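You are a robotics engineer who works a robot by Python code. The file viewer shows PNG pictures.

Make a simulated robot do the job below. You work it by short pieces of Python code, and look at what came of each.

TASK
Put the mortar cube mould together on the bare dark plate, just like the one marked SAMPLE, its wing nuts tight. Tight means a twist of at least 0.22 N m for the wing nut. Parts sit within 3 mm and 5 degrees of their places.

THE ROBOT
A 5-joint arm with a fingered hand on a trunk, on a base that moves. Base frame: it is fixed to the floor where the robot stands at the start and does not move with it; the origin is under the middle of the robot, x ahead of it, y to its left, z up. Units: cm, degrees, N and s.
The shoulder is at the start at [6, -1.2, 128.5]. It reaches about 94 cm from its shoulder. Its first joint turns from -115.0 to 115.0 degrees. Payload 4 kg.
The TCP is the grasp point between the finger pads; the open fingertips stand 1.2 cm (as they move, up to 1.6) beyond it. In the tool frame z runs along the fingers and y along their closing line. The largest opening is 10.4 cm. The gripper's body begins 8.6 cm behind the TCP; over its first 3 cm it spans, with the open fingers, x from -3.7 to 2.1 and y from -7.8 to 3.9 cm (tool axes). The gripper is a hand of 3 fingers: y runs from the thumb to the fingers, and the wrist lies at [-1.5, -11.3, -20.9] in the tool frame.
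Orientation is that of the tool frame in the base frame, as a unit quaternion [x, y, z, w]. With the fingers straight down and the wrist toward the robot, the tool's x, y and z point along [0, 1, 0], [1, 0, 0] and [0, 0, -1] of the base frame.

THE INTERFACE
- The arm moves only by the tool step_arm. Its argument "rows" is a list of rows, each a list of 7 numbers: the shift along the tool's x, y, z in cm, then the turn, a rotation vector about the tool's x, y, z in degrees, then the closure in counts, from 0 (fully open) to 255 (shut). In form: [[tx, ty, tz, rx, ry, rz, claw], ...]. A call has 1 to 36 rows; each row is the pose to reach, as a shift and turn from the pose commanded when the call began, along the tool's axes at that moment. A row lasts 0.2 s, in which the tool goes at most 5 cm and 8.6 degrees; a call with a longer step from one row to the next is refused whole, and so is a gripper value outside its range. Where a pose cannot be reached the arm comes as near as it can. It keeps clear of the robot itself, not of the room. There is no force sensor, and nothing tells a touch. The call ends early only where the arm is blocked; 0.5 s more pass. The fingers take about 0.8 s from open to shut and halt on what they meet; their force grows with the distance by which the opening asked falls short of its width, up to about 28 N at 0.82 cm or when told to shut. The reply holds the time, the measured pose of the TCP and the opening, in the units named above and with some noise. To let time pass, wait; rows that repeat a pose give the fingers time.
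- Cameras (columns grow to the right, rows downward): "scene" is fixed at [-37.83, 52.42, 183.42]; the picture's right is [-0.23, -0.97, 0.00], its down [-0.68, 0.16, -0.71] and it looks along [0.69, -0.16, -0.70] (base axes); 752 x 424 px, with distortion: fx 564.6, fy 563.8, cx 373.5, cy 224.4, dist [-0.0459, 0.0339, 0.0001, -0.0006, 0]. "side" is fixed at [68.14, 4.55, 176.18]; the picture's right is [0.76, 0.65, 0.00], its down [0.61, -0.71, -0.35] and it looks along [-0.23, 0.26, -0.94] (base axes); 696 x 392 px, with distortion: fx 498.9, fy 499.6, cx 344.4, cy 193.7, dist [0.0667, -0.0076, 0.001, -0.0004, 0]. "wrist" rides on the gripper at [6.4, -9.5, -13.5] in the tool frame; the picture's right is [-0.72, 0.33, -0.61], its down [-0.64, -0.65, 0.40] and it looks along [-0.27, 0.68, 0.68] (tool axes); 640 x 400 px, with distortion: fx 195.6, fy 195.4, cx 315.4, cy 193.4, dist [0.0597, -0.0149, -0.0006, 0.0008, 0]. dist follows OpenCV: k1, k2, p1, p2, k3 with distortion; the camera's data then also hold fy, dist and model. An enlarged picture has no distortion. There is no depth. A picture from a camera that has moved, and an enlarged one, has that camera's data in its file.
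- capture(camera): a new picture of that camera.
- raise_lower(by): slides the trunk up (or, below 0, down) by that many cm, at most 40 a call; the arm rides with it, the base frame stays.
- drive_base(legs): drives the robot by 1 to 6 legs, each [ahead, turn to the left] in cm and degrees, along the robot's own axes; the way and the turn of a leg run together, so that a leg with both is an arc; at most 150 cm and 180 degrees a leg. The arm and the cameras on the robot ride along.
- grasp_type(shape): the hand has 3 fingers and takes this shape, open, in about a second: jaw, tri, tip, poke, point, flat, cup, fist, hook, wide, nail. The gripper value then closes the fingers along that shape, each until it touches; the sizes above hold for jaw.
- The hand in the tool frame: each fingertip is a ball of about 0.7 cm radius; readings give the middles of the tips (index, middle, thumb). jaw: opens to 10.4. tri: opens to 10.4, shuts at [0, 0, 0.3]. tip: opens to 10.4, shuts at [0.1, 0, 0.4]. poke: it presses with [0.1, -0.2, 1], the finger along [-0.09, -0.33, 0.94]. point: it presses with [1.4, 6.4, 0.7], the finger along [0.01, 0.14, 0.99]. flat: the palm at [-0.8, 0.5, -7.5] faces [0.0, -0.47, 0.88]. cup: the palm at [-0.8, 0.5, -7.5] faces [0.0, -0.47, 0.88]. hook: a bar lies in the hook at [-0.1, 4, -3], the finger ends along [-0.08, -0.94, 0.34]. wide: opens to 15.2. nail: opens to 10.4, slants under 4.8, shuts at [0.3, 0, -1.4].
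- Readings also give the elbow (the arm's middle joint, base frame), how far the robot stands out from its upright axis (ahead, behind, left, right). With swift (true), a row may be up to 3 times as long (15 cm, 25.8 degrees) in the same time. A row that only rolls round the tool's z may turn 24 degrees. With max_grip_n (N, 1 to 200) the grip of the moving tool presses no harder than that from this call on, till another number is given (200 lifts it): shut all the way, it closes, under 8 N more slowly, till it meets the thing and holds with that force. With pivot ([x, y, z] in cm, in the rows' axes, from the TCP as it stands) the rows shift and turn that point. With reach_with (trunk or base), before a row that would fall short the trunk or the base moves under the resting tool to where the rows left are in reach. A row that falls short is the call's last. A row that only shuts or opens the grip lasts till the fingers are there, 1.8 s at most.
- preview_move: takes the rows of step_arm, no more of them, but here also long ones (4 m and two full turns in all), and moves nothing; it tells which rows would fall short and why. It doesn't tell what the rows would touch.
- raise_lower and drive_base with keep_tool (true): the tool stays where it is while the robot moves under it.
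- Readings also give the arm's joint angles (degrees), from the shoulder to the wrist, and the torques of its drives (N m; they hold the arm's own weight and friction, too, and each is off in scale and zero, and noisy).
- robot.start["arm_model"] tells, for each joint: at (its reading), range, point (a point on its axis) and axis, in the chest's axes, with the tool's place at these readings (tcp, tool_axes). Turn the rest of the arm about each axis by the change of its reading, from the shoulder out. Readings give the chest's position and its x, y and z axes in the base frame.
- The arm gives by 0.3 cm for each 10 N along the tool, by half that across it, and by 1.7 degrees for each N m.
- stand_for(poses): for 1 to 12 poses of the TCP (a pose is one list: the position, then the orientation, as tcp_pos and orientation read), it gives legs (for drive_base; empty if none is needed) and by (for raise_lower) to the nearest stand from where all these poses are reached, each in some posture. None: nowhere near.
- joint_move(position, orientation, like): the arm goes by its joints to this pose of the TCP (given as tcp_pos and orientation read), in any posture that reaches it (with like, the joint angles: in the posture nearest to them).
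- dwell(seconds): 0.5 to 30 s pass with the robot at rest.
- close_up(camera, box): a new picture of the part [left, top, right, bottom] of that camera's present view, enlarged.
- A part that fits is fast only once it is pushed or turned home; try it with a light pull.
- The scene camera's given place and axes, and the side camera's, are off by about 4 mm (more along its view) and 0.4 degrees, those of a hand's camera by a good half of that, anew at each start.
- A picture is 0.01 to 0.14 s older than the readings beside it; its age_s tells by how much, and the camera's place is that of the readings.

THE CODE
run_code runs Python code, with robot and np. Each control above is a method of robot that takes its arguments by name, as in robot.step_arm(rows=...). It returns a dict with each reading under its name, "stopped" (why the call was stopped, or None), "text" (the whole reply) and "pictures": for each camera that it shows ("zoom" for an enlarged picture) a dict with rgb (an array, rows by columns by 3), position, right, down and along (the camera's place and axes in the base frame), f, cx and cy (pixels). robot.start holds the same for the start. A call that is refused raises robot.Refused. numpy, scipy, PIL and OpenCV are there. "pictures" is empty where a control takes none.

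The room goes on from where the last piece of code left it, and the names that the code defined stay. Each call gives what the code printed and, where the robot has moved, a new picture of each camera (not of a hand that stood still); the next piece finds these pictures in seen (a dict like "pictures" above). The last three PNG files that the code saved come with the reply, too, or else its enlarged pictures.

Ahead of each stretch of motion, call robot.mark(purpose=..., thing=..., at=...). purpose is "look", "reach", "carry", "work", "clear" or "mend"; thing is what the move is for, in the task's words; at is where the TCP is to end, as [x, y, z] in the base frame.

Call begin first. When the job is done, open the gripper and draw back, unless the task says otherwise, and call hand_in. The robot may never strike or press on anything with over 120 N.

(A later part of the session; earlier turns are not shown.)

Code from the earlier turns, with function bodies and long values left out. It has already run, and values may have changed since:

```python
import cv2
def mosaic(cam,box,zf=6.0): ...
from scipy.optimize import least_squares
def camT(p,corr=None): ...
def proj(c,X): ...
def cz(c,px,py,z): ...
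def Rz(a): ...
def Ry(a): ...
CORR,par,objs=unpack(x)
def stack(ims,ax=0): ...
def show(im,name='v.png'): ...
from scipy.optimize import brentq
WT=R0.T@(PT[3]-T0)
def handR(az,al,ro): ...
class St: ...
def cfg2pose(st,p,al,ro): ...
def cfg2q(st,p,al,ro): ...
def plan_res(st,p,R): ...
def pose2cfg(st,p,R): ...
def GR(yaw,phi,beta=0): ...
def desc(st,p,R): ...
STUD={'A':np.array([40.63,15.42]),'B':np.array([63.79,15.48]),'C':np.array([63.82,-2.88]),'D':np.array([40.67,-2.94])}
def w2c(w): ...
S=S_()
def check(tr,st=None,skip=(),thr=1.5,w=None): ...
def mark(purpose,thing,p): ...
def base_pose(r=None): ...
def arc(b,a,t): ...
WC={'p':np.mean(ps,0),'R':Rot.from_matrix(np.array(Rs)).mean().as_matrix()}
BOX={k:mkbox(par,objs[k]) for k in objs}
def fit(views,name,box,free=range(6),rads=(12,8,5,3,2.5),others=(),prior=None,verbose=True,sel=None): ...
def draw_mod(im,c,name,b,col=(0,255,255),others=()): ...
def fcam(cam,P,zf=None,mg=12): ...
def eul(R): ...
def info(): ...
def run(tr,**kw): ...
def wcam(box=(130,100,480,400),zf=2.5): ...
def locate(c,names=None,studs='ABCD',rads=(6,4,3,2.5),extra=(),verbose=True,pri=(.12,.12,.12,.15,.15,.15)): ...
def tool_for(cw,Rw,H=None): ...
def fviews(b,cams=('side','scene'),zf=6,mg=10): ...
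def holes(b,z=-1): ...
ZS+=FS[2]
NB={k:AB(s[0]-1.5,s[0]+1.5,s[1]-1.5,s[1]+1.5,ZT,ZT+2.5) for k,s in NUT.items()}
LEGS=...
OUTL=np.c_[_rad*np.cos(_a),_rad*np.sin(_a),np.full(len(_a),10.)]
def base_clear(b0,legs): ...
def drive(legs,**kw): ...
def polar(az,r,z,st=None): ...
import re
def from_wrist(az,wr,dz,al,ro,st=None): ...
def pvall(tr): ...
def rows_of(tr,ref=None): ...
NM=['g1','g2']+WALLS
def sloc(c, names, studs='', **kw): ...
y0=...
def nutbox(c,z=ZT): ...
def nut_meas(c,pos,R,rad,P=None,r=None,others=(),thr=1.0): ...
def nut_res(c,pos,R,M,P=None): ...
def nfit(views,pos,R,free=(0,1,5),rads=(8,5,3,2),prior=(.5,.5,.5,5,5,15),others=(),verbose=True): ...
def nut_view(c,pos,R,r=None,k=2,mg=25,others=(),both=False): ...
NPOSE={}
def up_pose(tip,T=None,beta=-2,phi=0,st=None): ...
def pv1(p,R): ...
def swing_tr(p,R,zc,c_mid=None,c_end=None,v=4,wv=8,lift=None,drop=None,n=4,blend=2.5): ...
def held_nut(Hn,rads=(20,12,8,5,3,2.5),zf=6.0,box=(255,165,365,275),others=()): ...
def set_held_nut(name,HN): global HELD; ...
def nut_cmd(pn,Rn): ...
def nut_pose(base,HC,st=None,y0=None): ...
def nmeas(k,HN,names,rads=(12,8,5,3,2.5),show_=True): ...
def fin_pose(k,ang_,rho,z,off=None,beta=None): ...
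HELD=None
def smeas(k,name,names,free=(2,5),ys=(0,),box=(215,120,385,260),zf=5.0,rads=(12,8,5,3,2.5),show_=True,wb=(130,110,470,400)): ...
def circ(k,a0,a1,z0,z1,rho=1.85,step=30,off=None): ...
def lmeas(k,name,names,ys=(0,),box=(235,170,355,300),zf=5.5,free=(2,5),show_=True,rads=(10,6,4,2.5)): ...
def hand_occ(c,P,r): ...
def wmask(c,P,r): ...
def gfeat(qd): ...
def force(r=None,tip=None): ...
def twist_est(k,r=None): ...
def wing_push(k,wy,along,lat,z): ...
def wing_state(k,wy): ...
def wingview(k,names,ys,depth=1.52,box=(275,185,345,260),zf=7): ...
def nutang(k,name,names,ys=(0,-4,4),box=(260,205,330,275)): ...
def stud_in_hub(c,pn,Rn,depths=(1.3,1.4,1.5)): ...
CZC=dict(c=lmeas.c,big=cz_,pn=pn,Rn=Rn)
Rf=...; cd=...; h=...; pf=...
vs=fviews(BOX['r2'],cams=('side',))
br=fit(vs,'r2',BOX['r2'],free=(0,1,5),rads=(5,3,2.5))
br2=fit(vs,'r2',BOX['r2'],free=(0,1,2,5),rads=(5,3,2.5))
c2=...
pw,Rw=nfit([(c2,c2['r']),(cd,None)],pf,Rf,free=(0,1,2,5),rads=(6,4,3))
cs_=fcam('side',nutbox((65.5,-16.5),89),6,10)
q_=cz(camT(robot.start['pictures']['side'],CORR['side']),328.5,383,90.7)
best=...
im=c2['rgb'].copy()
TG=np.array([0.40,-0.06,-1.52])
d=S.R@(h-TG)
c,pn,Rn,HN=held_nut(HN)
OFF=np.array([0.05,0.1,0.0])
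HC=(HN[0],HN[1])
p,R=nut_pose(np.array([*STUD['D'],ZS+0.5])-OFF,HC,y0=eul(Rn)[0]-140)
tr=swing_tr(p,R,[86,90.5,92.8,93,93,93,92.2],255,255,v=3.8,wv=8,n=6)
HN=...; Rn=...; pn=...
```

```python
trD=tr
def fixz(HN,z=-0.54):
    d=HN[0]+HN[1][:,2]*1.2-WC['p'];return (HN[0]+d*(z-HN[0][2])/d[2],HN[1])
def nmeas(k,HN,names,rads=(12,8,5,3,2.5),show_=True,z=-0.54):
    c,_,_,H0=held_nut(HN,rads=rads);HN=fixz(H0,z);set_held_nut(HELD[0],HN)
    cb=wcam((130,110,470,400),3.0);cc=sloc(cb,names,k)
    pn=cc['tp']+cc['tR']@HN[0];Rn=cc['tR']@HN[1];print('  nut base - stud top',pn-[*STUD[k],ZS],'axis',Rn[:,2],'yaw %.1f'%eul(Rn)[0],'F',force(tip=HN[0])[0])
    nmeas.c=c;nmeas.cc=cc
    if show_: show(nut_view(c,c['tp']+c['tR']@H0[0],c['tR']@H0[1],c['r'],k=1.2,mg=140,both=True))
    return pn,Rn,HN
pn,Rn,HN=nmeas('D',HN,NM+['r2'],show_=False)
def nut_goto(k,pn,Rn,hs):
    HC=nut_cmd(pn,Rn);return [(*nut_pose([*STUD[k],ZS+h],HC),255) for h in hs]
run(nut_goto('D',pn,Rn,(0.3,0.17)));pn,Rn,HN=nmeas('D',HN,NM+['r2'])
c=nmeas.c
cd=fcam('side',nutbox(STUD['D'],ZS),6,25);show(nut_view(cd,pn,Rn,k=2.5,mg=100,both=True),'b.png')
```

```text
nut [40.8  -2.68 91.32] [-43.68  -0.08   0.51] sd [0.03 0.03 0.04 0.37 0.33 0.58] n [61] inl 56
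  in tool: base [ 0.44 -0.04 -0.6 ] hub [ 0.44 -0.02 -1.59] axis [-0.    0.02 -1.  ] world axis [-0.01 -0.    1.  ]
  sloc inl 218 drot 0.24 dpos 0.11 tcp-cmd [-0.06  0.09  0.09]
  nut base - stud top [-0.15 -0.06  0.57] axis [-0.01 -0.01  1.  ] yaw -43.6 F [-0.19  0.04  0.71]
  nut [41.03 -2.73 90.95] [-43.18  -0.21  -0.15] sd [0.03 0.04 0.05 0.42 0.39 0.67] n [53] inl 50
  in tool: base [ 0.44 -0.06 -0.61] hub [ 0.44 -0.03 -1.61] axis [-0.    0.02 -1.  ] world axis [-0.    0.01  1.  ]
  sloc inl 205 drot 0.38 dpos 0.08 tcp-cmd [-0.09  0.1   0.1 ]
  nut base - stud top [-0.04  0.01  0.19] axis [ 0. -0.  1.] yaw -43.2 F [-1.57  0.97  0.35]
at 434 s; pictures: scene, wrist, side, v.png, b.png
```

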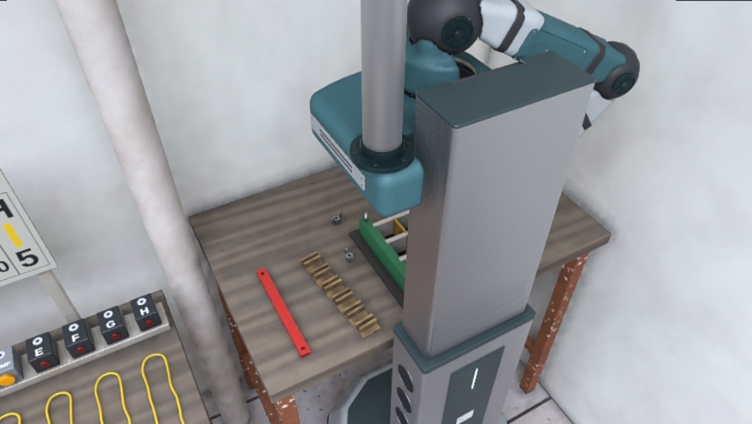

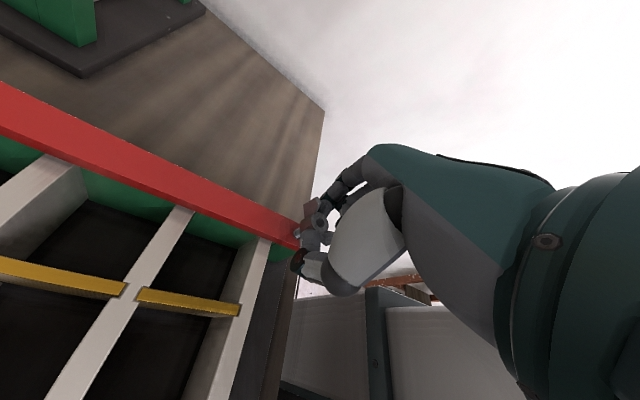

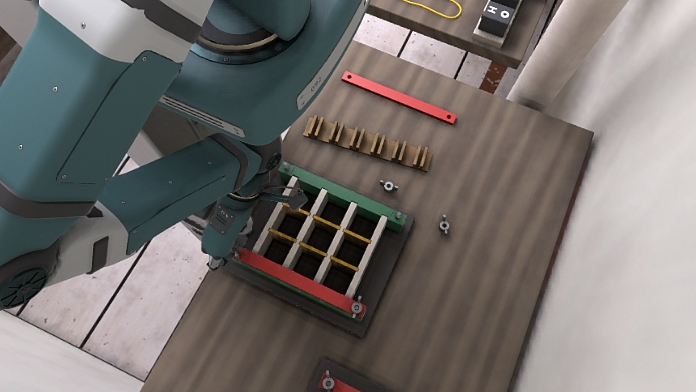

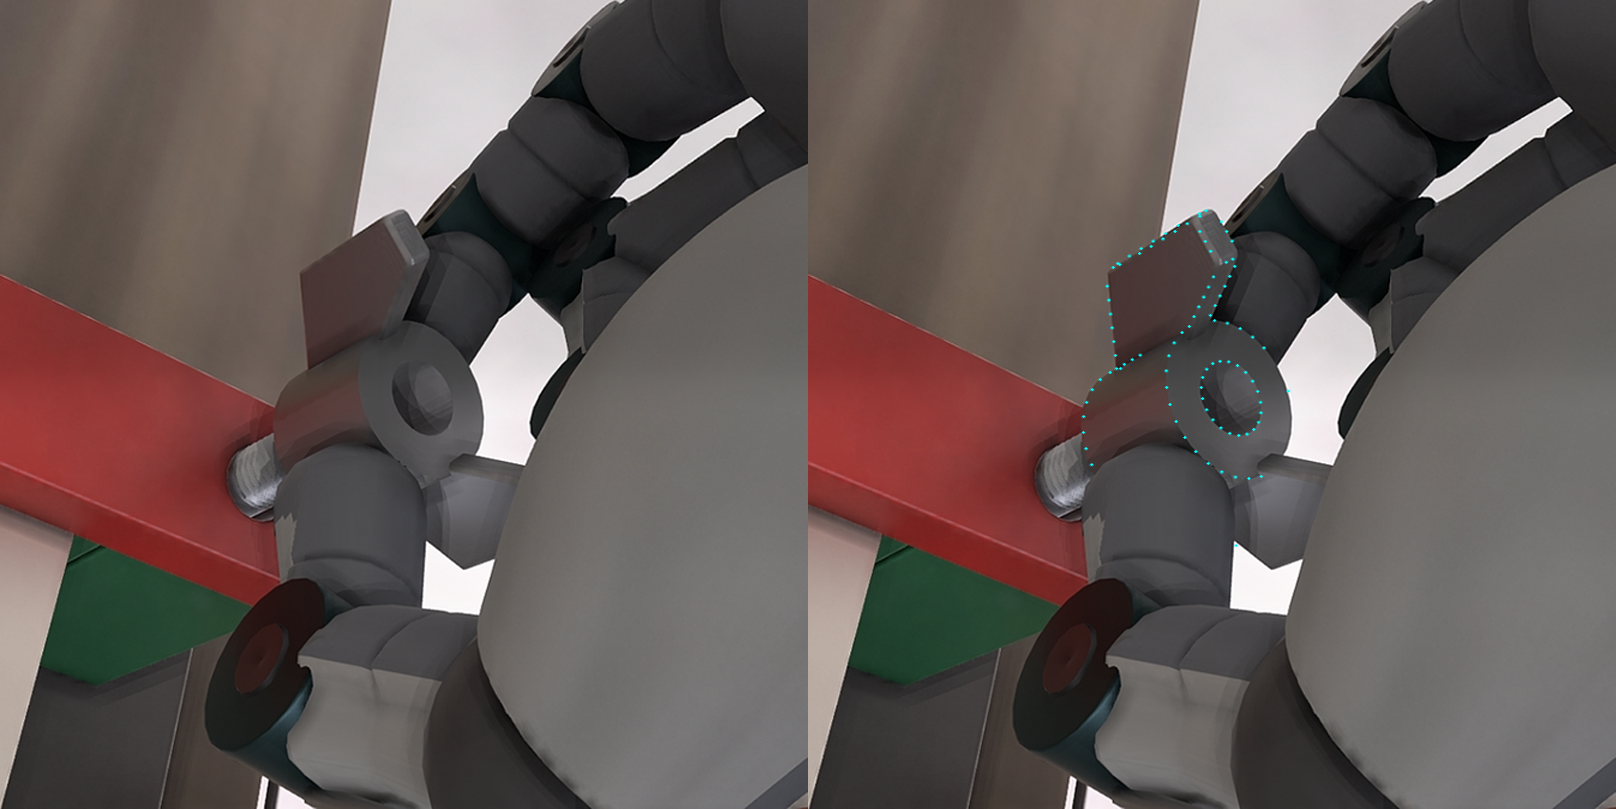

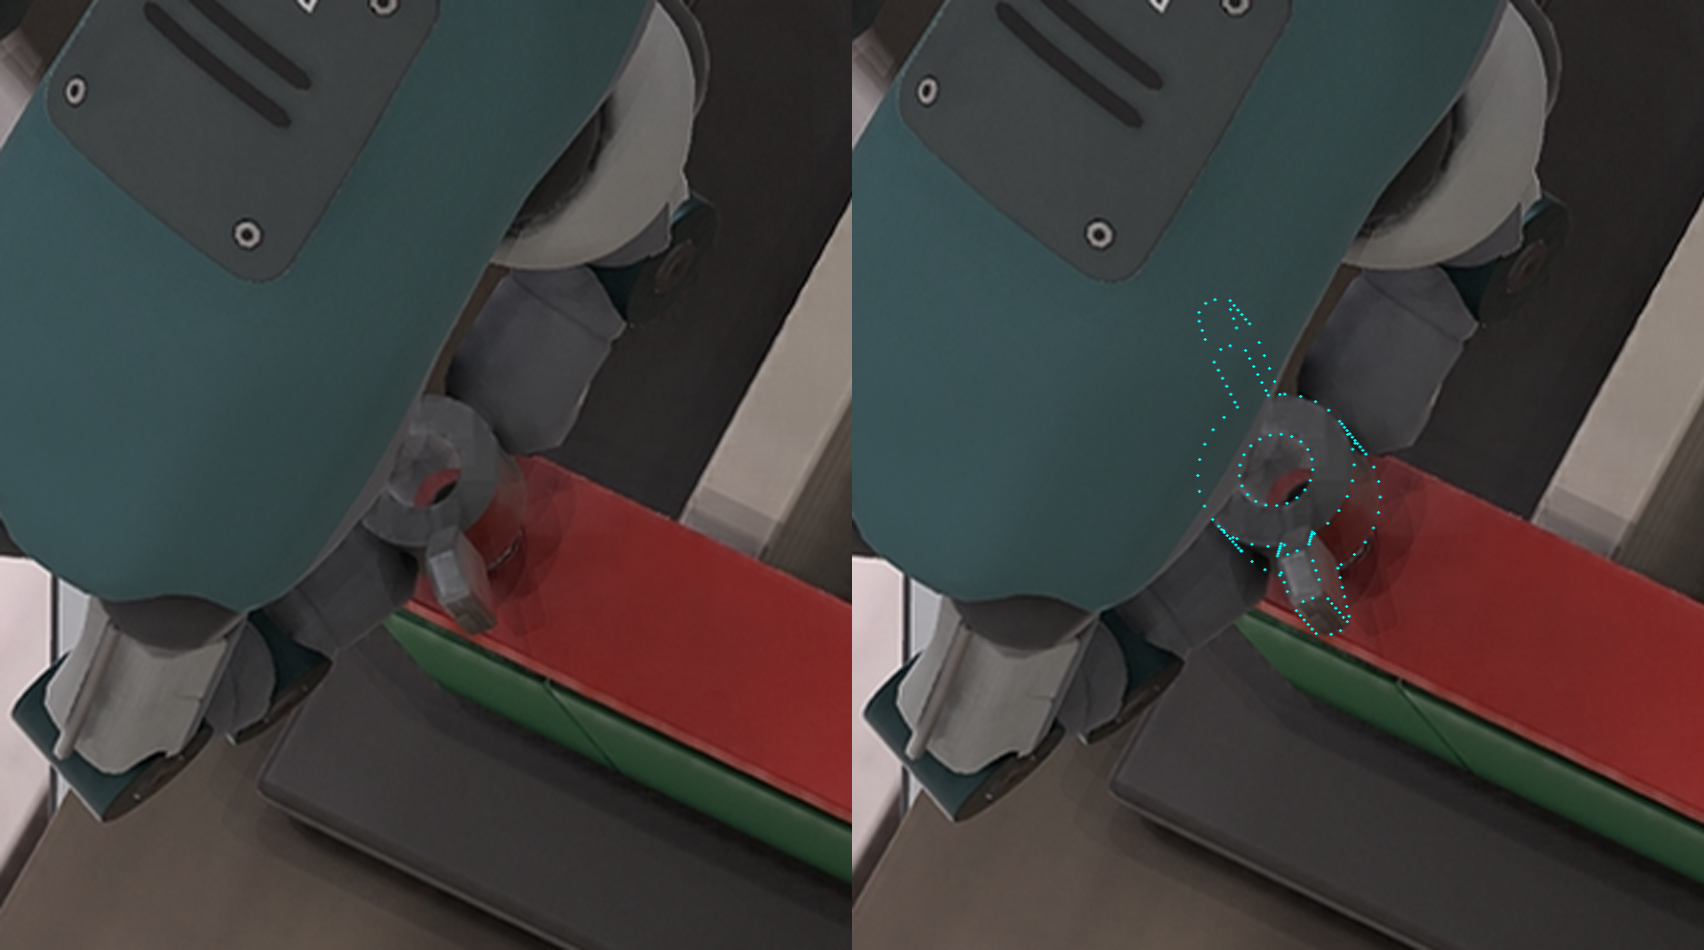

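```python
run(nut_goto('D',pn,Rn,(0.05,-0.1,-0.25,-0.45,-0.65,-0.85)));info();pn,Rn,HN=nmeas('D',HN,NM+['r2'])
cd=fcam('side',nutbox(STUD['D'],ZS),6,25);show(nut_view(cd,pn,Rn,k=2.5,mg=60,both=True),'b.png')
P=cz(cd,0,0,90)
K=np.array([p_+R_@[0.3,5.6,-3.8] for p_,R_,_ in trD]);print('knuckle max u on the carry',K[:,0].max())
```

```text
t 435.2 St(43.00,13.12,h=0.22,z=146.8) p [40.67 -2.75 89.17] meas-cmd [-0.07 -0.15 -0.01] [-0.04 -0.03 -0.1 ] w 1.19 q [104.1 107.8 127.8 -94.4   0.4] tq [-0.36 -6.02  5.12  0.22  0.01] tips [ 0.31  1.29 -1.42 -0.87 -0.26 -5.84  0.28 -1.38 -1.49]
  nut [40.97 -2.87 89.92] [-42.03  -0.    -0.37] sd [0.04 0.04 0.05 0.42 0.38 0.53] n [56] inl 52
  in tool: base [ 0.4   0.05 -0.53] hub [ 0.4   0.07 -1.53] axis [ 0.01  0.02 -1.  ] world axis [0.01 0.01 1.  ]
  sloc inl 216 drot 0.25 dpos 0.18 tcp-cmd [-0.06  0.14  0.11]
  nut base - stud top [ 0.03  0.01 -0.84] axis [0.01 0.   1.  ] yaw -42.0 F [ 0.4  -1.5   5.47]
knuckle max u on the carry 94.54947509411092
at 435 s; pictures: scene, wrist, side, v.png, b.png
```

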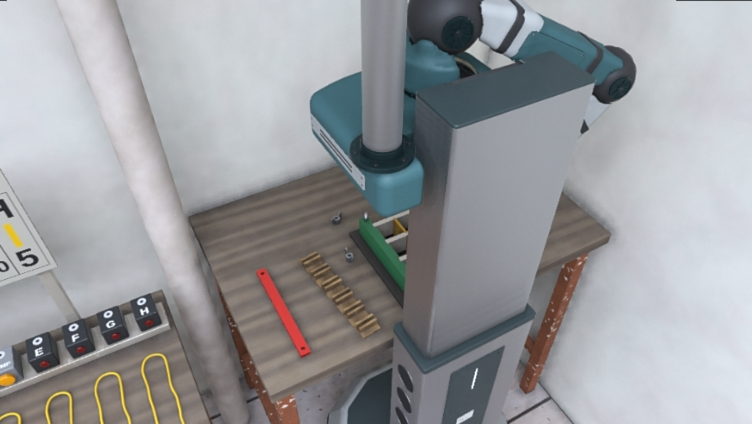

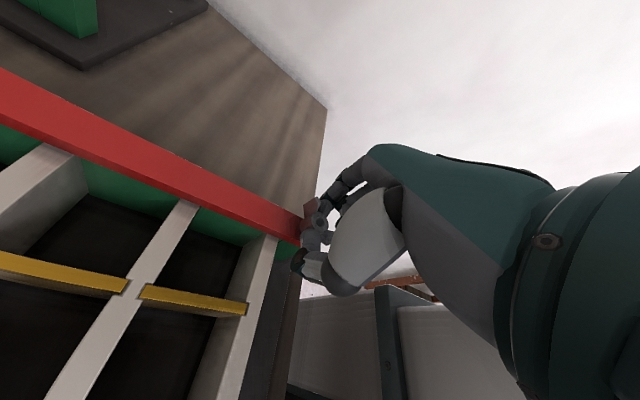

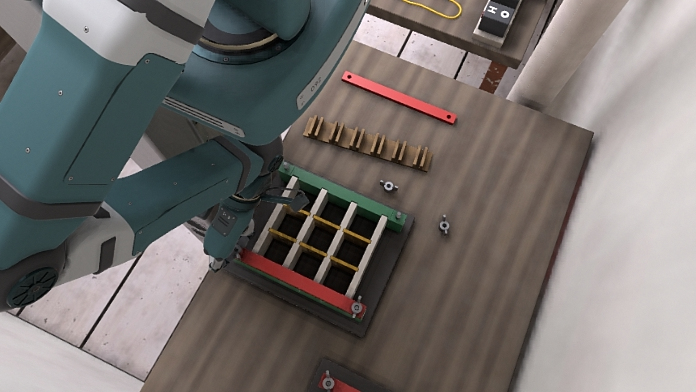

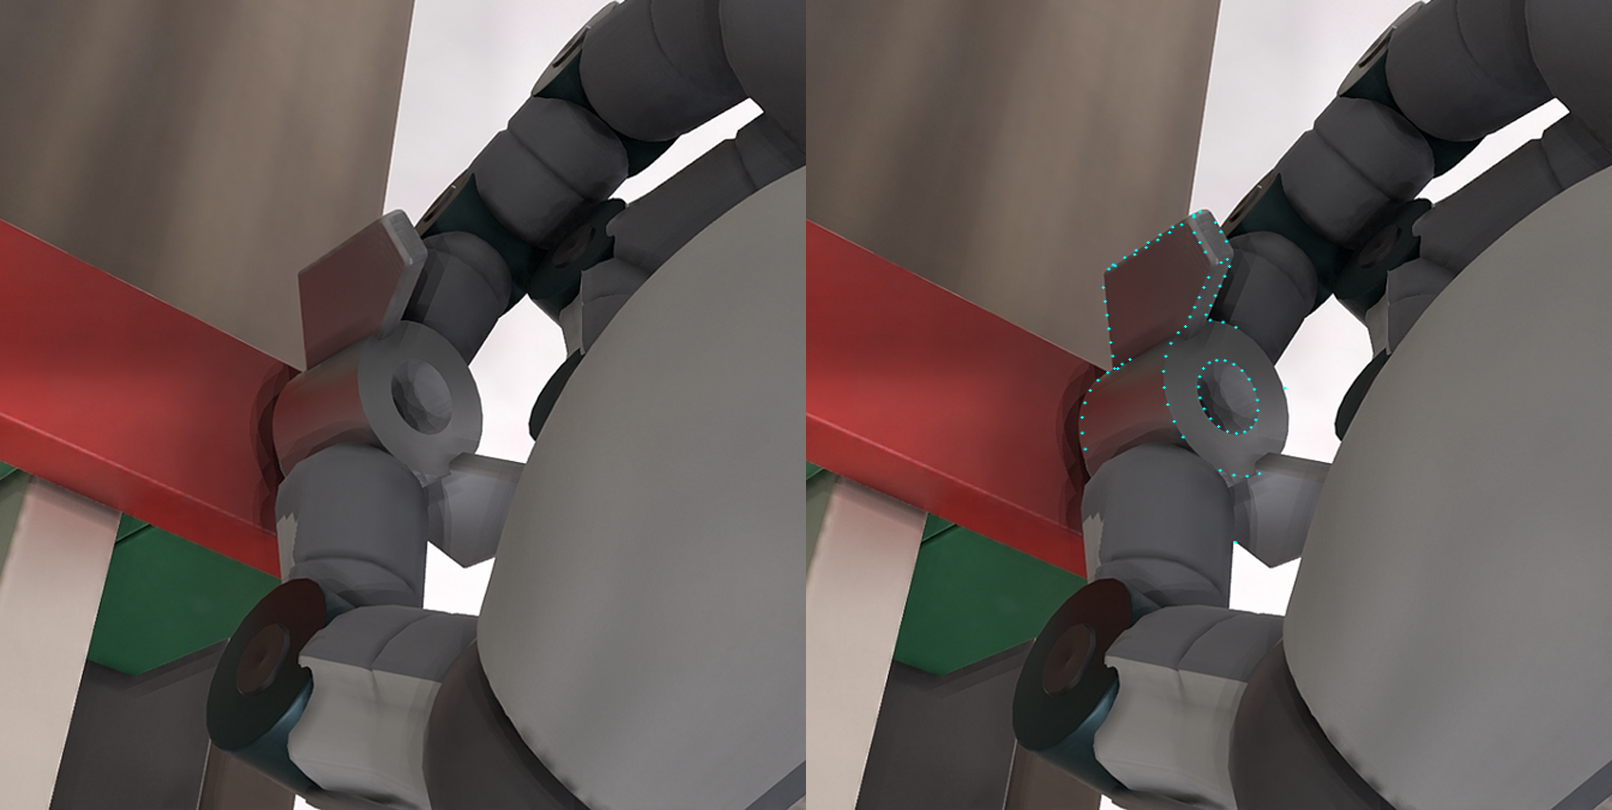

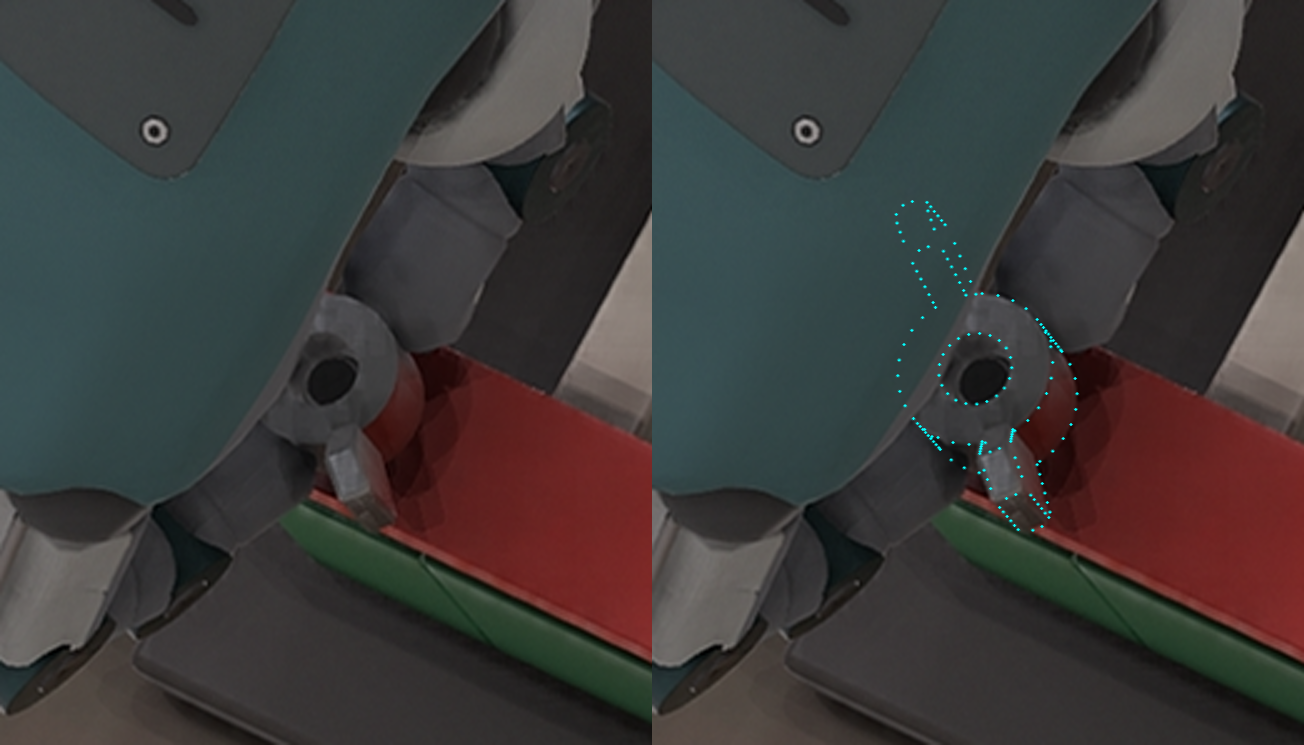

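```python
mark('clear','wing nut',S.p+[0,0,4])
p0,R0=S.p.copy(),S.R.copy()
run([(p0+[0,0,0.15],R0,w2c(2.4)),(p0+[0,0,0.2],R0,w2c(3.05)),(p0+[0,0,1.2],R0,w2c(3.05)),(p0+[0,0,3.0],R0,w2c(3.05)),(p0+[0,0,4.2],R0,w2c(3.05))]);HELD=None;info()
cd=fcam('side',nutbox(STUD['D'],89.8),6,25)
pn,Rn=nfit([(cd,None)],np.array([*STUD['D'],ZS-0.85]),Rz(-42),free=(0,1,5));NPOSE['n4']=(np.array([*STUD['D'],ZS-0.85]),Rn);NB['n4']=(np.array([*STUD['D'],ZS+0.4]),Rn,(3.8,1.8,2.5))
show(nut_view(cd,pn,Rn,k=2.5,mg=60,both=True),'b.png')
vs=fviews(BOX['r1']);b=fit(vs,'r1',BOX['r1'],free=(0,1,5));print(b[0],eul(b[1]));BOX['r1']=b
```

```text
t 437.2 St(42.98,13.10,h=0.22,z=146.8) p [40.67 -2.75 93.37] meas-cmd [ 0.01  0.07 -0.07] [ 0.07 -0.06 -0.09] w 3.1 q [104.1 103.1 135.5 -97.2   0.4] tq [-0.24 -7.62  5.19 -0.75  0.13] tips [ 0.16  2.37 -1.46 -0.87 -0.33 -4.68  0.13 -2.42 -1.52]
  nut [40.98 -2.74 89.81] [-41.9   0.    0. ] sd [0.01 0.01 0.29] n [95] inl 98
 fit r1 [0.   0.   0.01] sd [0.01 0.   0.02] n [178, 201] med 0.20 inl 364
[53.34 42.49 82.54] [0.02 0.   0.  ]
at 437 s; pictures: scene, wrist, side, b.png
```

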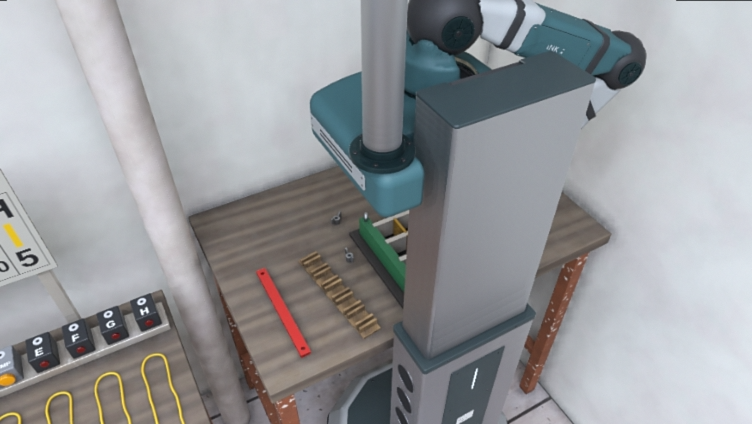

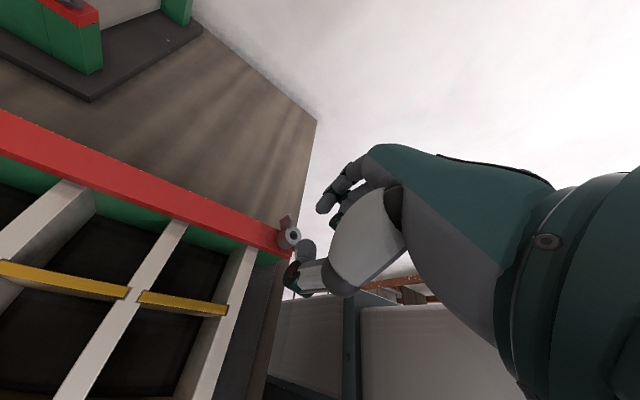

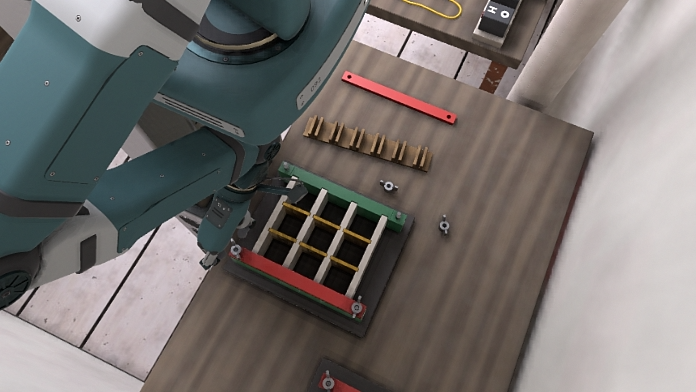

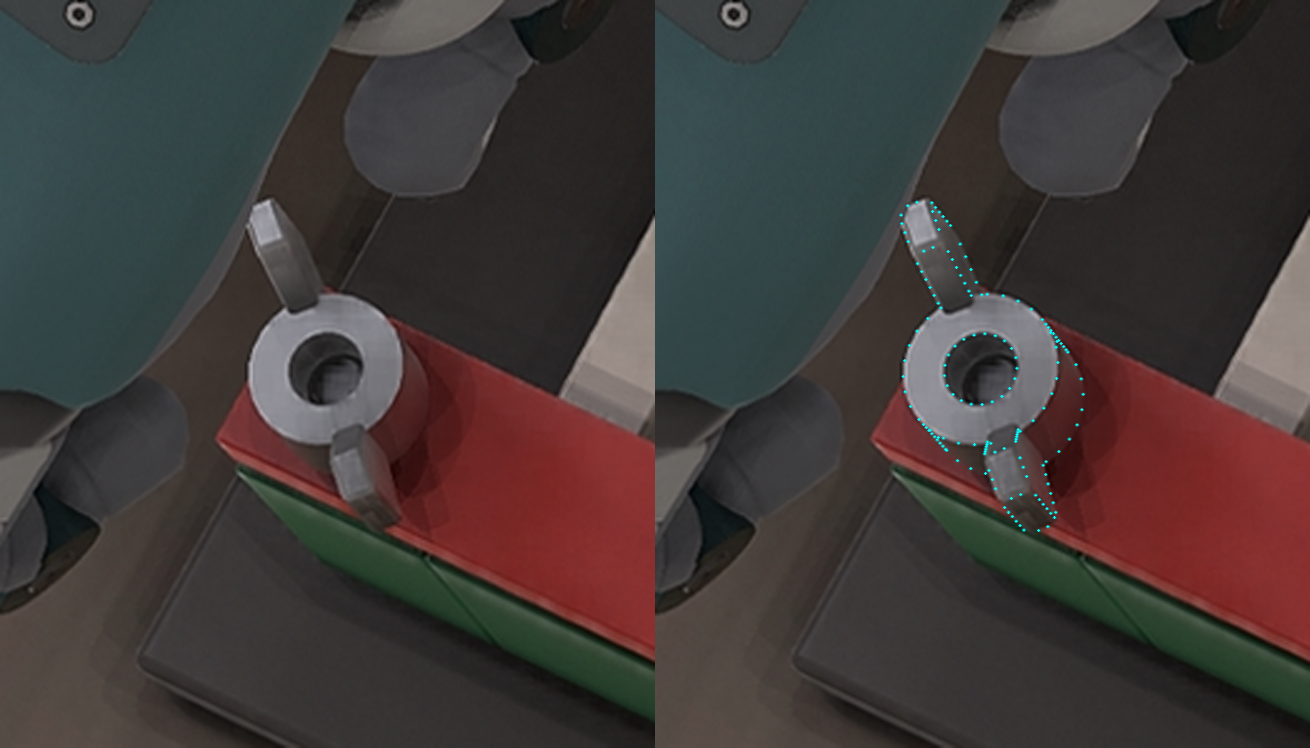

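```python
TN=np.array([0.28,-0.03,-1.46])
def lean_at(st,tip,yaw,beta=-2):
    f=lambda ph:(lambda R:(np.array(tip)-R@TN,R))(GR(yaw,ph,beta));ph=brentq(lambda ph:plan_res(st,*f(ph)),-60,60);return(*f(ph),ph)
def cfg_of(st,p,R):
    al,ro=pose2cfg(st,p,R);q=cfg2q(st,p,al,ro);w=Rz(q[0]-st.h)@(p+R@WT-st.J);return np.array([-q[0],w[0],w[2],al,ro])
def pv_cfgs(C,via=True):
    c0=cfg_of(S.st,S.p,S.R);W=[c0]
    if via: W+=[np.array([c0[0],22,-38,39,0]),np.array([C[0][0],28,-40,C[0][3],C[0][4]])]
    W+=list(C);P=[]
    for a,b in zip(W[:-1],W[1:]):
        n=int(max(1,np.ceil(max(abs(b[0]-a[0])/9,abs(b[1]-a[1])/6,abs(b[2]-a[2])/4))))
        P+=[a+(b-a)*t for t in np.arange(1,n+1)/n]
    tr=[(*from_wrist(*x),S.c) for x in P];t=robot.preview_move(rows=rows_of(tr))['text'].split('\n')[0]
    m=re.search(r'\(row (\d+):',t);return 'ok' if t.startswith('every') else 'BAD at %s (%d of %d) %s'%(P[int(m.group(1))-1].round(1),int(m.group(1)),len(P),t[m.end():m.end()+40])
for u1 in(30,33,36,40,44):
    st=St(u1,-0.6,0,S.st.J[2]);p,R,ph=lean_at(st,[53.34,42.49,82.85],90);print('pick',u1,'phi %.1f'%ph,cfg_of(st,p,R))
for u1,v1,h in((44.1,-0.6,0),(43,-0.6,0),(42,-0.6,0),(41,-0.6,0),(44,-0.6,4)):
    st=St(u1,v1,h,S.st.J[2]);C=[]
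    for z in(88.95,91,92.3,93.2):
        p,R,ph=lean_at(st,[52.56,15.65,z],90);C.append(cfg_of(st,p,R))
    print('place',u1,v1,h,'phi %.1f'%ph,C[0],C[-1],pv_cfgs(C))
print(base_pose(),LEGS)
```

```text
pick 30 phi 25.0 [ 61.73  35.35 -45.96  45.36 -36.35]
pick 33 phi 21.9 [ 64.64  34.44 -45.63  43.96 -32.41]
pick 36 phi 18.8 [ 67.71  33.63 -45.36  42.73 -28.34]
pick 40 phi 14.8 [ 72.02  32.7  -45.08  41.35 -22.73]
pick 44 phi 10.8 [ 76.56  31.98 -44.9   40.28 -16.91]
place 44.1 -0.6 0 phi 23.9 [ 62.72   4.83 -39.74  44.86 -35.  ] [ 62.72   4.83 -35.49  44.86 -35.  ] BAD at [ 62.7   4.8 -37.7  44.9 -35. ] (28 of 30)  the arm would meet the robot's body; sh
place 43 -0.6 0 phi 26.6 [ 60.31   4.95 -40.05  46.14 -38.31] [ 60.31   4.95 -35.8   46.14 -38.31] BAD at [ 60.3   5.  -36.7  46.1 -38.3] (29 of 30)  the arm would meet the robot's body; sh
place 42 -0.6 0 phi 29.0 [ 58.22   5.08 -40.37  47.4  -41.23] [ 58.22   5.08 -36.12  47.4  -41.23] BAD at [ 58.2   5.1 -36.1  47.4 -41.2] (30 of 30)  the arm would meet the robot's body; sh
place 41 -0.6 0 phi 31.6 [ 56.23   5.21 -40.74  48.77 -44.08] [ 56.23   5.21 -36.49  48.77 -44.08] ok
place 44 -0.6 4 phi 24.1 [ 58.5    4.84 -39.76  44.97 -35.31] [ 58.5    4.84 -35.51  44.97 -35.31] BAD at [ 58.5   4.8 -36.4  45.  -35.3] (29 of 30)  the arm would meet the robot's body; sh
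[37.11 12.9   0.2 ] [(array([41.  , 49.15, 38.5 ]), array([[1., 0., 0.],
       [0., 1., 0.],
       [0., 0., 1.]]), (4, 3.700000000000003, 77)), (array([ 41. , -36.4,  38.5]), array([[1., 0., 0.],
       [0., 1., 0.],
       [0., 0., 1.]]), (4, 3.6000000000000014, 77)), (array([65.5 , 49.15, 38.5 ]), array([[1., 0., 0.],
       [0., 1., 0.],
       [0., 0., 1.]]), (45, 3.700000000000003, 77)), (array([ 65.5, -36.4,  38.5]), array([[1., 0., 0.],
       [0., 1., 0.],
       [0., 0., 1.]]), (45, 3.6000000000000014, 77)), (array([25. , 68. , 38.5]), array([[1., 0., 0.],
       [0., 1., 0.],
       [0., 0., 1.]]), (6, 6, 77)), (array([  0. , -50.5, 125. ]), array([[1., 0., 0.],
       [0., 1., 0.],
       [0., 0., 1.]]), (200, 19, 250))]
at 437 s; pictures: scene, wrist, side
```

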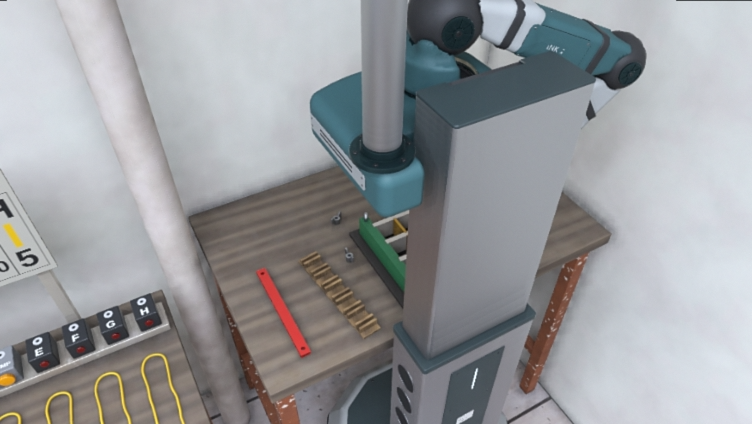

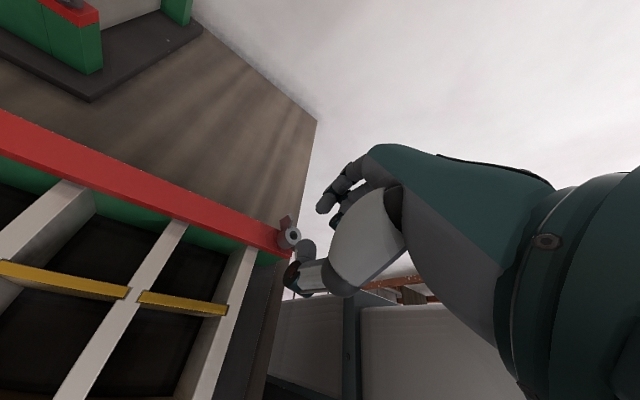

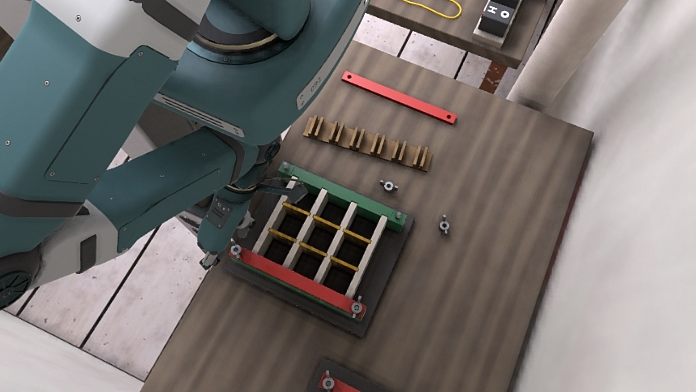

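```python
def bar_pose_st(st,k,h,yaw,H,pitch=None):
    pv=np.array([-11.58,0,-H[3][2]/2]);E=np.array([*STUD[k],ZS+h])
    f=lambda a,y:tool_for(E-Rz(y)@Ry(a)@pv,Rz(y)@Ry(a),H)
    if pitch is None: a=brentq(lambda a:plan_res(st,*f(a,yaw)),-30,30);return(*f(a,yaw),a)
    y=brentq(lambda y:plan_res(st,*f(pitch,y)),-40,40);return(*f(pitch,y),y)
for upick in(36,):
  st=St(upick,-0.6,0,S.st.J[2]);p,R,ph=lean_at(st,[53.34,42.49,82.9],90);H=('r1',R.T@(BOX['r1'][0]-p),R.T@BOX['r1'][1],BOX['r1'][2])
  for u1,h,dz in((43,0,0),(43,0,0.8),(42.5,2,0),(42.5,2,0.8),(43.5,1,0.8)):
    st=St(u1,-0.6,h,S.st.J[2]+dz);C=[]
    for hh,pit in((1.0,-1.0),(0.2,-1),(-0.8,-3.5)):
        p,R,y=bar_pose_st(st,'A',hh,None,H,pit);C.append(cfg_of(st,p,R))
        if hh==1.0:y0=y
    p,R,ph2=lean_at(st,[52.56,15.65,90.5],90);C.append(cfg_of(st,p,R))
    print(upick,u1,h,dz,'yaw0 %.1f'%y0,'phi %.1f'%ph2,C[0],C[2],C[-1],pv_cfgs(C))
b0=base_pose()
def legs_opt(goal,n=4,seeds=40,mg=2.0):
    rng=np.random.default_rng(1);best=None
    from scipy.optimize import minimize
    def endp(x):
        b=b0.copy()
        for a,t in x.reshape(-1,2): b=arc(b,a,t)
        return b
    def cons(x): _,cm,lm=base_clear(b0,x.reshape(-1,2));return np.array([cm-1.5,lm-mg])
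    for s in range(seeds):
        x0=np.array([[-10,0],[-12,30],[-8,-15],[20,-15]][4-n:],float).ravel()+rng.normal(0,5,2*n)
        r=minimize(lambda x:np.sqrt(x[::2]**2+(0.35*x[1::2])**2+0.5).sum(),x0,method='SLSQP',constraints=[dict(type='eq',fun=lambda x:endp(x)-goal),dict(type='ineq',fun=cons)],options=dict(maxiter=60))
        if r.success and(best is None or r.fun<best[0]): best=(r.fun,r.x.reshape(-1,2))
    return best
print(base_clear(b0,[[-0.1,0]]),base_clear([37,-0.7,0],[[-0.1,0]]))
for n in(3,4): print(n,legs_opt(np.array([30,-0.7,0.0]),n,6,1.5))
```

```text
36 43 0 0 yaw0 -11.1 phi 26.6 [ 55.6    3.89 -35.61  43.12 -29.7 ] [ 57.6    4.35 -37.13  44.15 -33.  ] [ 60.31   4.95 -38.5   46.14 -38.31] ok
36 43 0 0.8 yaw0 -11.1 phi 26.6 [ 55.6    3.89 -36.41  43.12 -29.7 ] [ 57.6    4.35 -37.93  44.15 -33.  ] [ 60.31   4.95 -39.3   46.14 -38.31] ok
36 42.5 2 0 yaw0 -13.0 phi 27.8 [ 51.69   3.81 -35.61  43.12 -29.7 ] [ 53.7    4.27 -37.13  44.15 -33.  ] [ 57.26   5.01 -38.66  46.76 -39.78] ok
36 42.5 2 0.8 yaw0 -13.0 phi 27.8 [ 51.69   3.81 -36.41  43.12 -29.7 ] [ 53.7    4.27 -37.93  44.15 -33.  ] [ 57.26   5.01 -39.46  46.76 -39.78] ok
36 43.5 1 0.8 yaw0 -9.2 phi 25.3 [ 56.54   3.98 -36.41  43.12 -29.7 ] [ 58.53   4.44 -37.93  44.15 -33.  ] [ 60.39   4.9  -39.15  45.54 -36.82] ok
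(array([37.01, 12.9 ,  0.2 ]), np.float64(2.4955220346790767), np.float64(1.7670385706065588)) (array([36.9, -0.7,  0. ]), np.float64(2.6500000000000057), np.float64(1.3000000000000007))
3 None
4 None
at 437 s; pictures: scene, wrist, side
```

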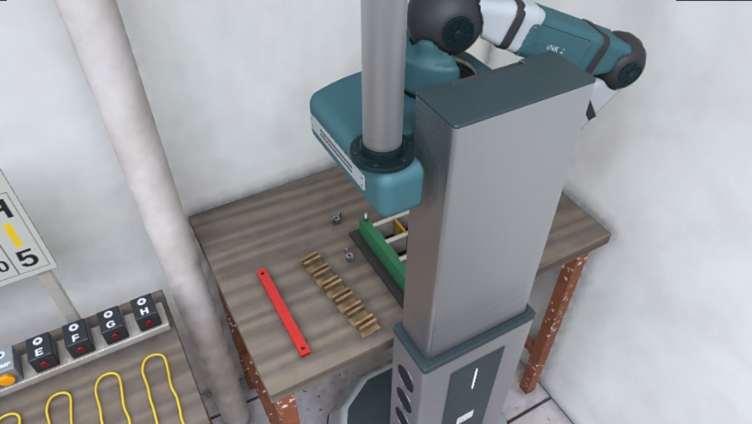

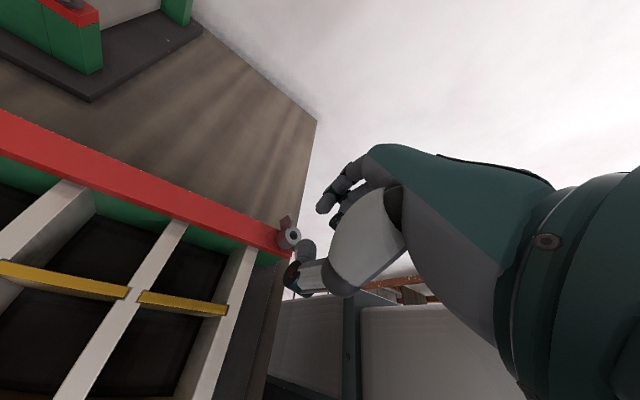

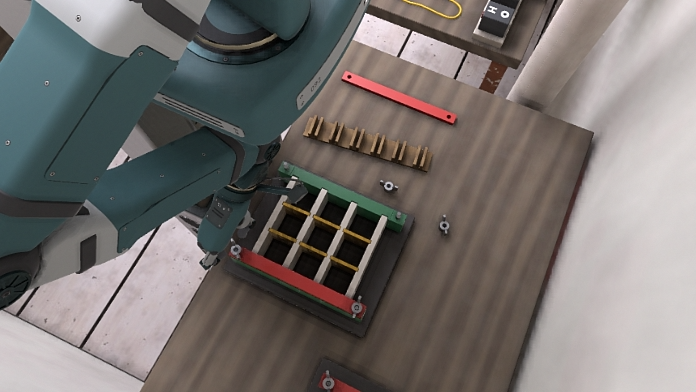

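```python
print(OUTL.min(0),OUTL.max(0),len(OUTL),np.hypot(OUTL[:,0],OUTL[:,1]).max())
goal=np.array([30.2,-0.3,0.5]);print(base_clear(goal,[[7,0.5]]))
res_=[]
for a0 in(-4,-7,-10,-13,-16):
  for a1 in(-4,-7,-10,-14,-18):
    for t1 in(15,25,35,45,60):
        b=arc(arc(b0,a0,0),a1,t1)
        for a2 in(-6,-10,-14,-18,-22,-26):
            def f(x): return arc(arc(b,a2,x[0]),x[1],x[2])-goal
            s=least_squares(f,[-t1,15,0])
            if s.cost>1e-4: continue
            legs=[[a0,0],[a1,t1],[a2,s.x[0]],[s.x[1],s.x[2]]];cost=sum(np.hypot(a,0.35*t) for a,t in legs)
            res_.append((cost,legs))
res_.sort(key=lambda x:x[0]);n=0
for cost,legs in res_:
    e,cm,lm=base_clear(b0,legs)
    if cm>1.5 and lm>1.55:
        print(round(cost),np.round(legs,1).tolist(),cm,lm);n+=1
        if n==1: LEG1=legs
        if n>5: break
```

```text
[-29.7 -32.6  10. ] [29.7 32.6 10. ] 72 33.75000348136871
(array([37.2 , -0.21,  1.  ]), np.float64(2.2161199901419835), np.float64(1.7774688494560813))
74 [[-4.0, 0.0], [-14.0, 60.0], [-14.0, -57.9], [20.1, -1.8]] 2.4955220346790767 1.7670385706065588
74 [[-4.0, 0.0], [-14.0, 60.0], [-18.0, -23.2], [22.0, -36.5]] 2.4955220346790767 1.7670385706065588
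75 [[-4.0, 0.0], [-18.0, 60.0], [-10.0, -58.6], [20.2, -1.1]] 2.4955220346790767 1.7670385706065588
75 [[-4.0, 0.0], [-18.0, 60.0], [-14.0, -37.6], [22.9, -22.1]] 2.4955220346790767 1.7670385706065588
78 [[-4.0, 0.0], [-18.0, 60.0], [-6.0, -77.3], [17.4, 17.6]] 2.4955220346790767 1.7670385706065588
79 [[-4.0, 0.0], [-18.0, 45.0], [-10.0, -69.3], [23.2, 24.6]] 2.4955220346790767 1.7670385706065588
at 437 s; pictures: none, as the robot has not moved
```

```python
mark('reach','red bar',[53.34,42.49,81.2])
R=handR(5,39,-10);p=polar(10,30,95.5);p,R=p,cfg2pose(S.st,p,39,-10)[0]
tr=swing_tr(p,R,[94.5,95.5,95.5,95.5,95.5],None,None,v=4.2,wv=8.3)
print(check(tr,thr=2.5),pvall(tr))
if pvall(tr).startswith('every'):
    run(tr);print(base_pose(),base_clear(base_pose(),LEG1))
    drive(LEG1);info()
```

```text
17 rows q [ -8.  82. 131. -98. -10.] [103. 102. 139. -72.   0.] OK {'n4': (1.1, 0, 22)}
True every row is in reach
[37.11 12.9   0.2 ] (array([30.2, -0.3,  0.5]), np.float64(2.4955220346790767), np.float64(1.7670385706065588))
base [29.6  -0.57 -0.3 ]
 sync: meas-cmd [-0.18 -0.1   0.15] [ 0.03 -0.03  0.01] planres -0.18
St(35.53,-0.34,h=-0.32,z=146.8) planres -0.05
t 448.4 St(35.53,-0.34,h=-0.32,z=146.8) p [65.25  4.68 95.4 ] meas-cmd [-0.18 -0.1   0.15] [ 0.03 -0.03  0.01] w 3.1 q [ -8.2  81.8 130.9 -71.7 -10. ] tq [ -0.21 -10.26   2.22  -0.8    0.08] tips [ 0.16  2.37 -1.46 -0.87 -0.33 -4.68  0.13 -2.42 -1.52]
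at 448 s; pictures: scene, wrist, side
```

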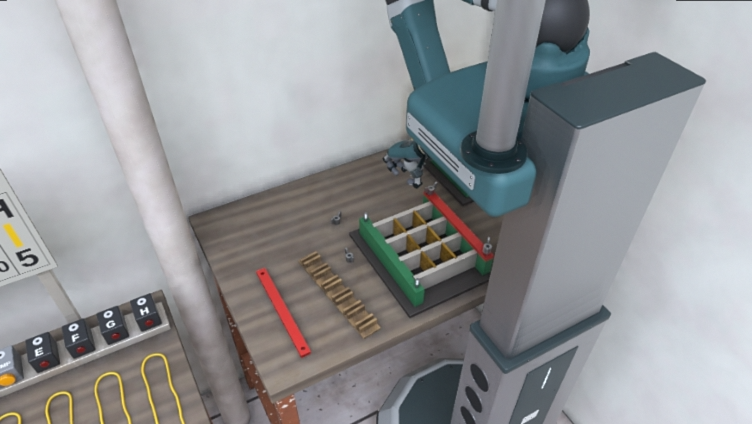

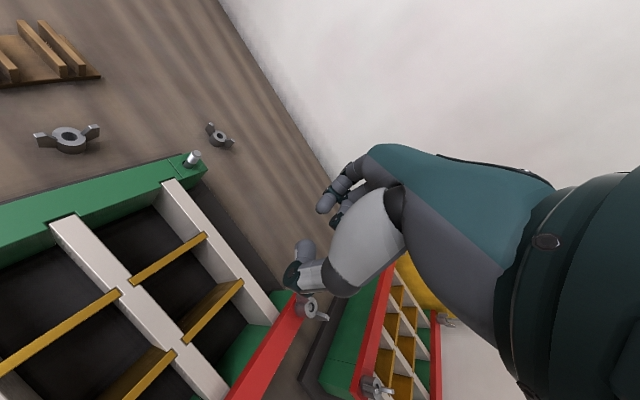

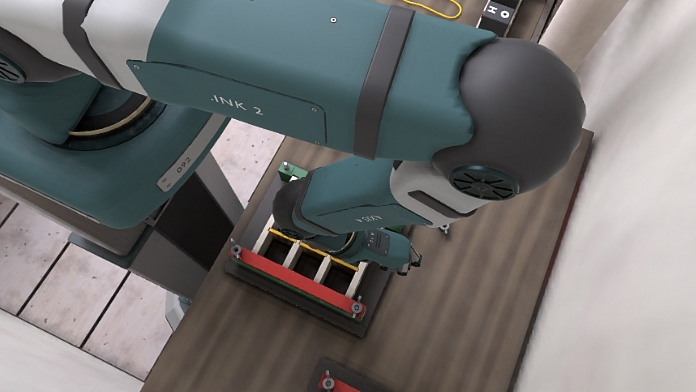

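```python
cs=fcam('scene',nutbox(STUD['C'],89),6,14);cd=fcam('side',nutbox(STUD['C'],89),6,14)
pf,Rf=nfit([(cs,None),(cd,None)],*NPOSE['n3'],free=(0,1,2,5))
vs=fviews(BOX['r2']);br=fit(vs,'r2',BOX['r2'],free=(0,1,2,4,5),rads=(5,3,2.5));print(br[0],eul(br[1]),'top',br[0][2]+0.455,'gap',pf[2]-br[0][2]-0.455)
cs2=fcam('scene',nutbox(STUD['D'],89.8),6,14);cd2=fcam('side',nutbox(STUD['D'],89.8),6,14)
pd_,Rd_=nfit([(cs2,None),(cd2,None)],*NPOSE['n4'],free=(0,1,2,5))
w1=mosaic('wrist',[292,290,332,325],12);w2=mosaic('wrist',[356,368,396,399],12)
show(stack([nut_view(cs,pf,Rf,k=4,mg=25,both=True),nut_view(cs2,pd_,Rd_,k=3,mg=25)],1),'a.png');show(stack([w1['rgb'],w2['rgb']],1),'b.png')
```

```text
nut [64.16 -2.72 89.28] [-81.96   0.     0.  ] sd [0.   0.01 0.01 0.22] n [98, 97] inl 195
 fit r2 [-0.02  0.03  0.05 -0.03  0.02] sd [0.01 0.   0.01 0.06 0.02] n [149, 150] med 0.21 inl 290
[52.55 -2.68 88.73] [ 0.02 -0.03 -0.  ] top 89.18486256318583 gap 0.09134097104647593
  nut [40.98 -2.74 89.78] [-41.83   0.     0.  ] sd [0.01 0.   0.01 0.2 ] n [93, 97] inl 188
at 448 s; pictures: a.png, b.png
```

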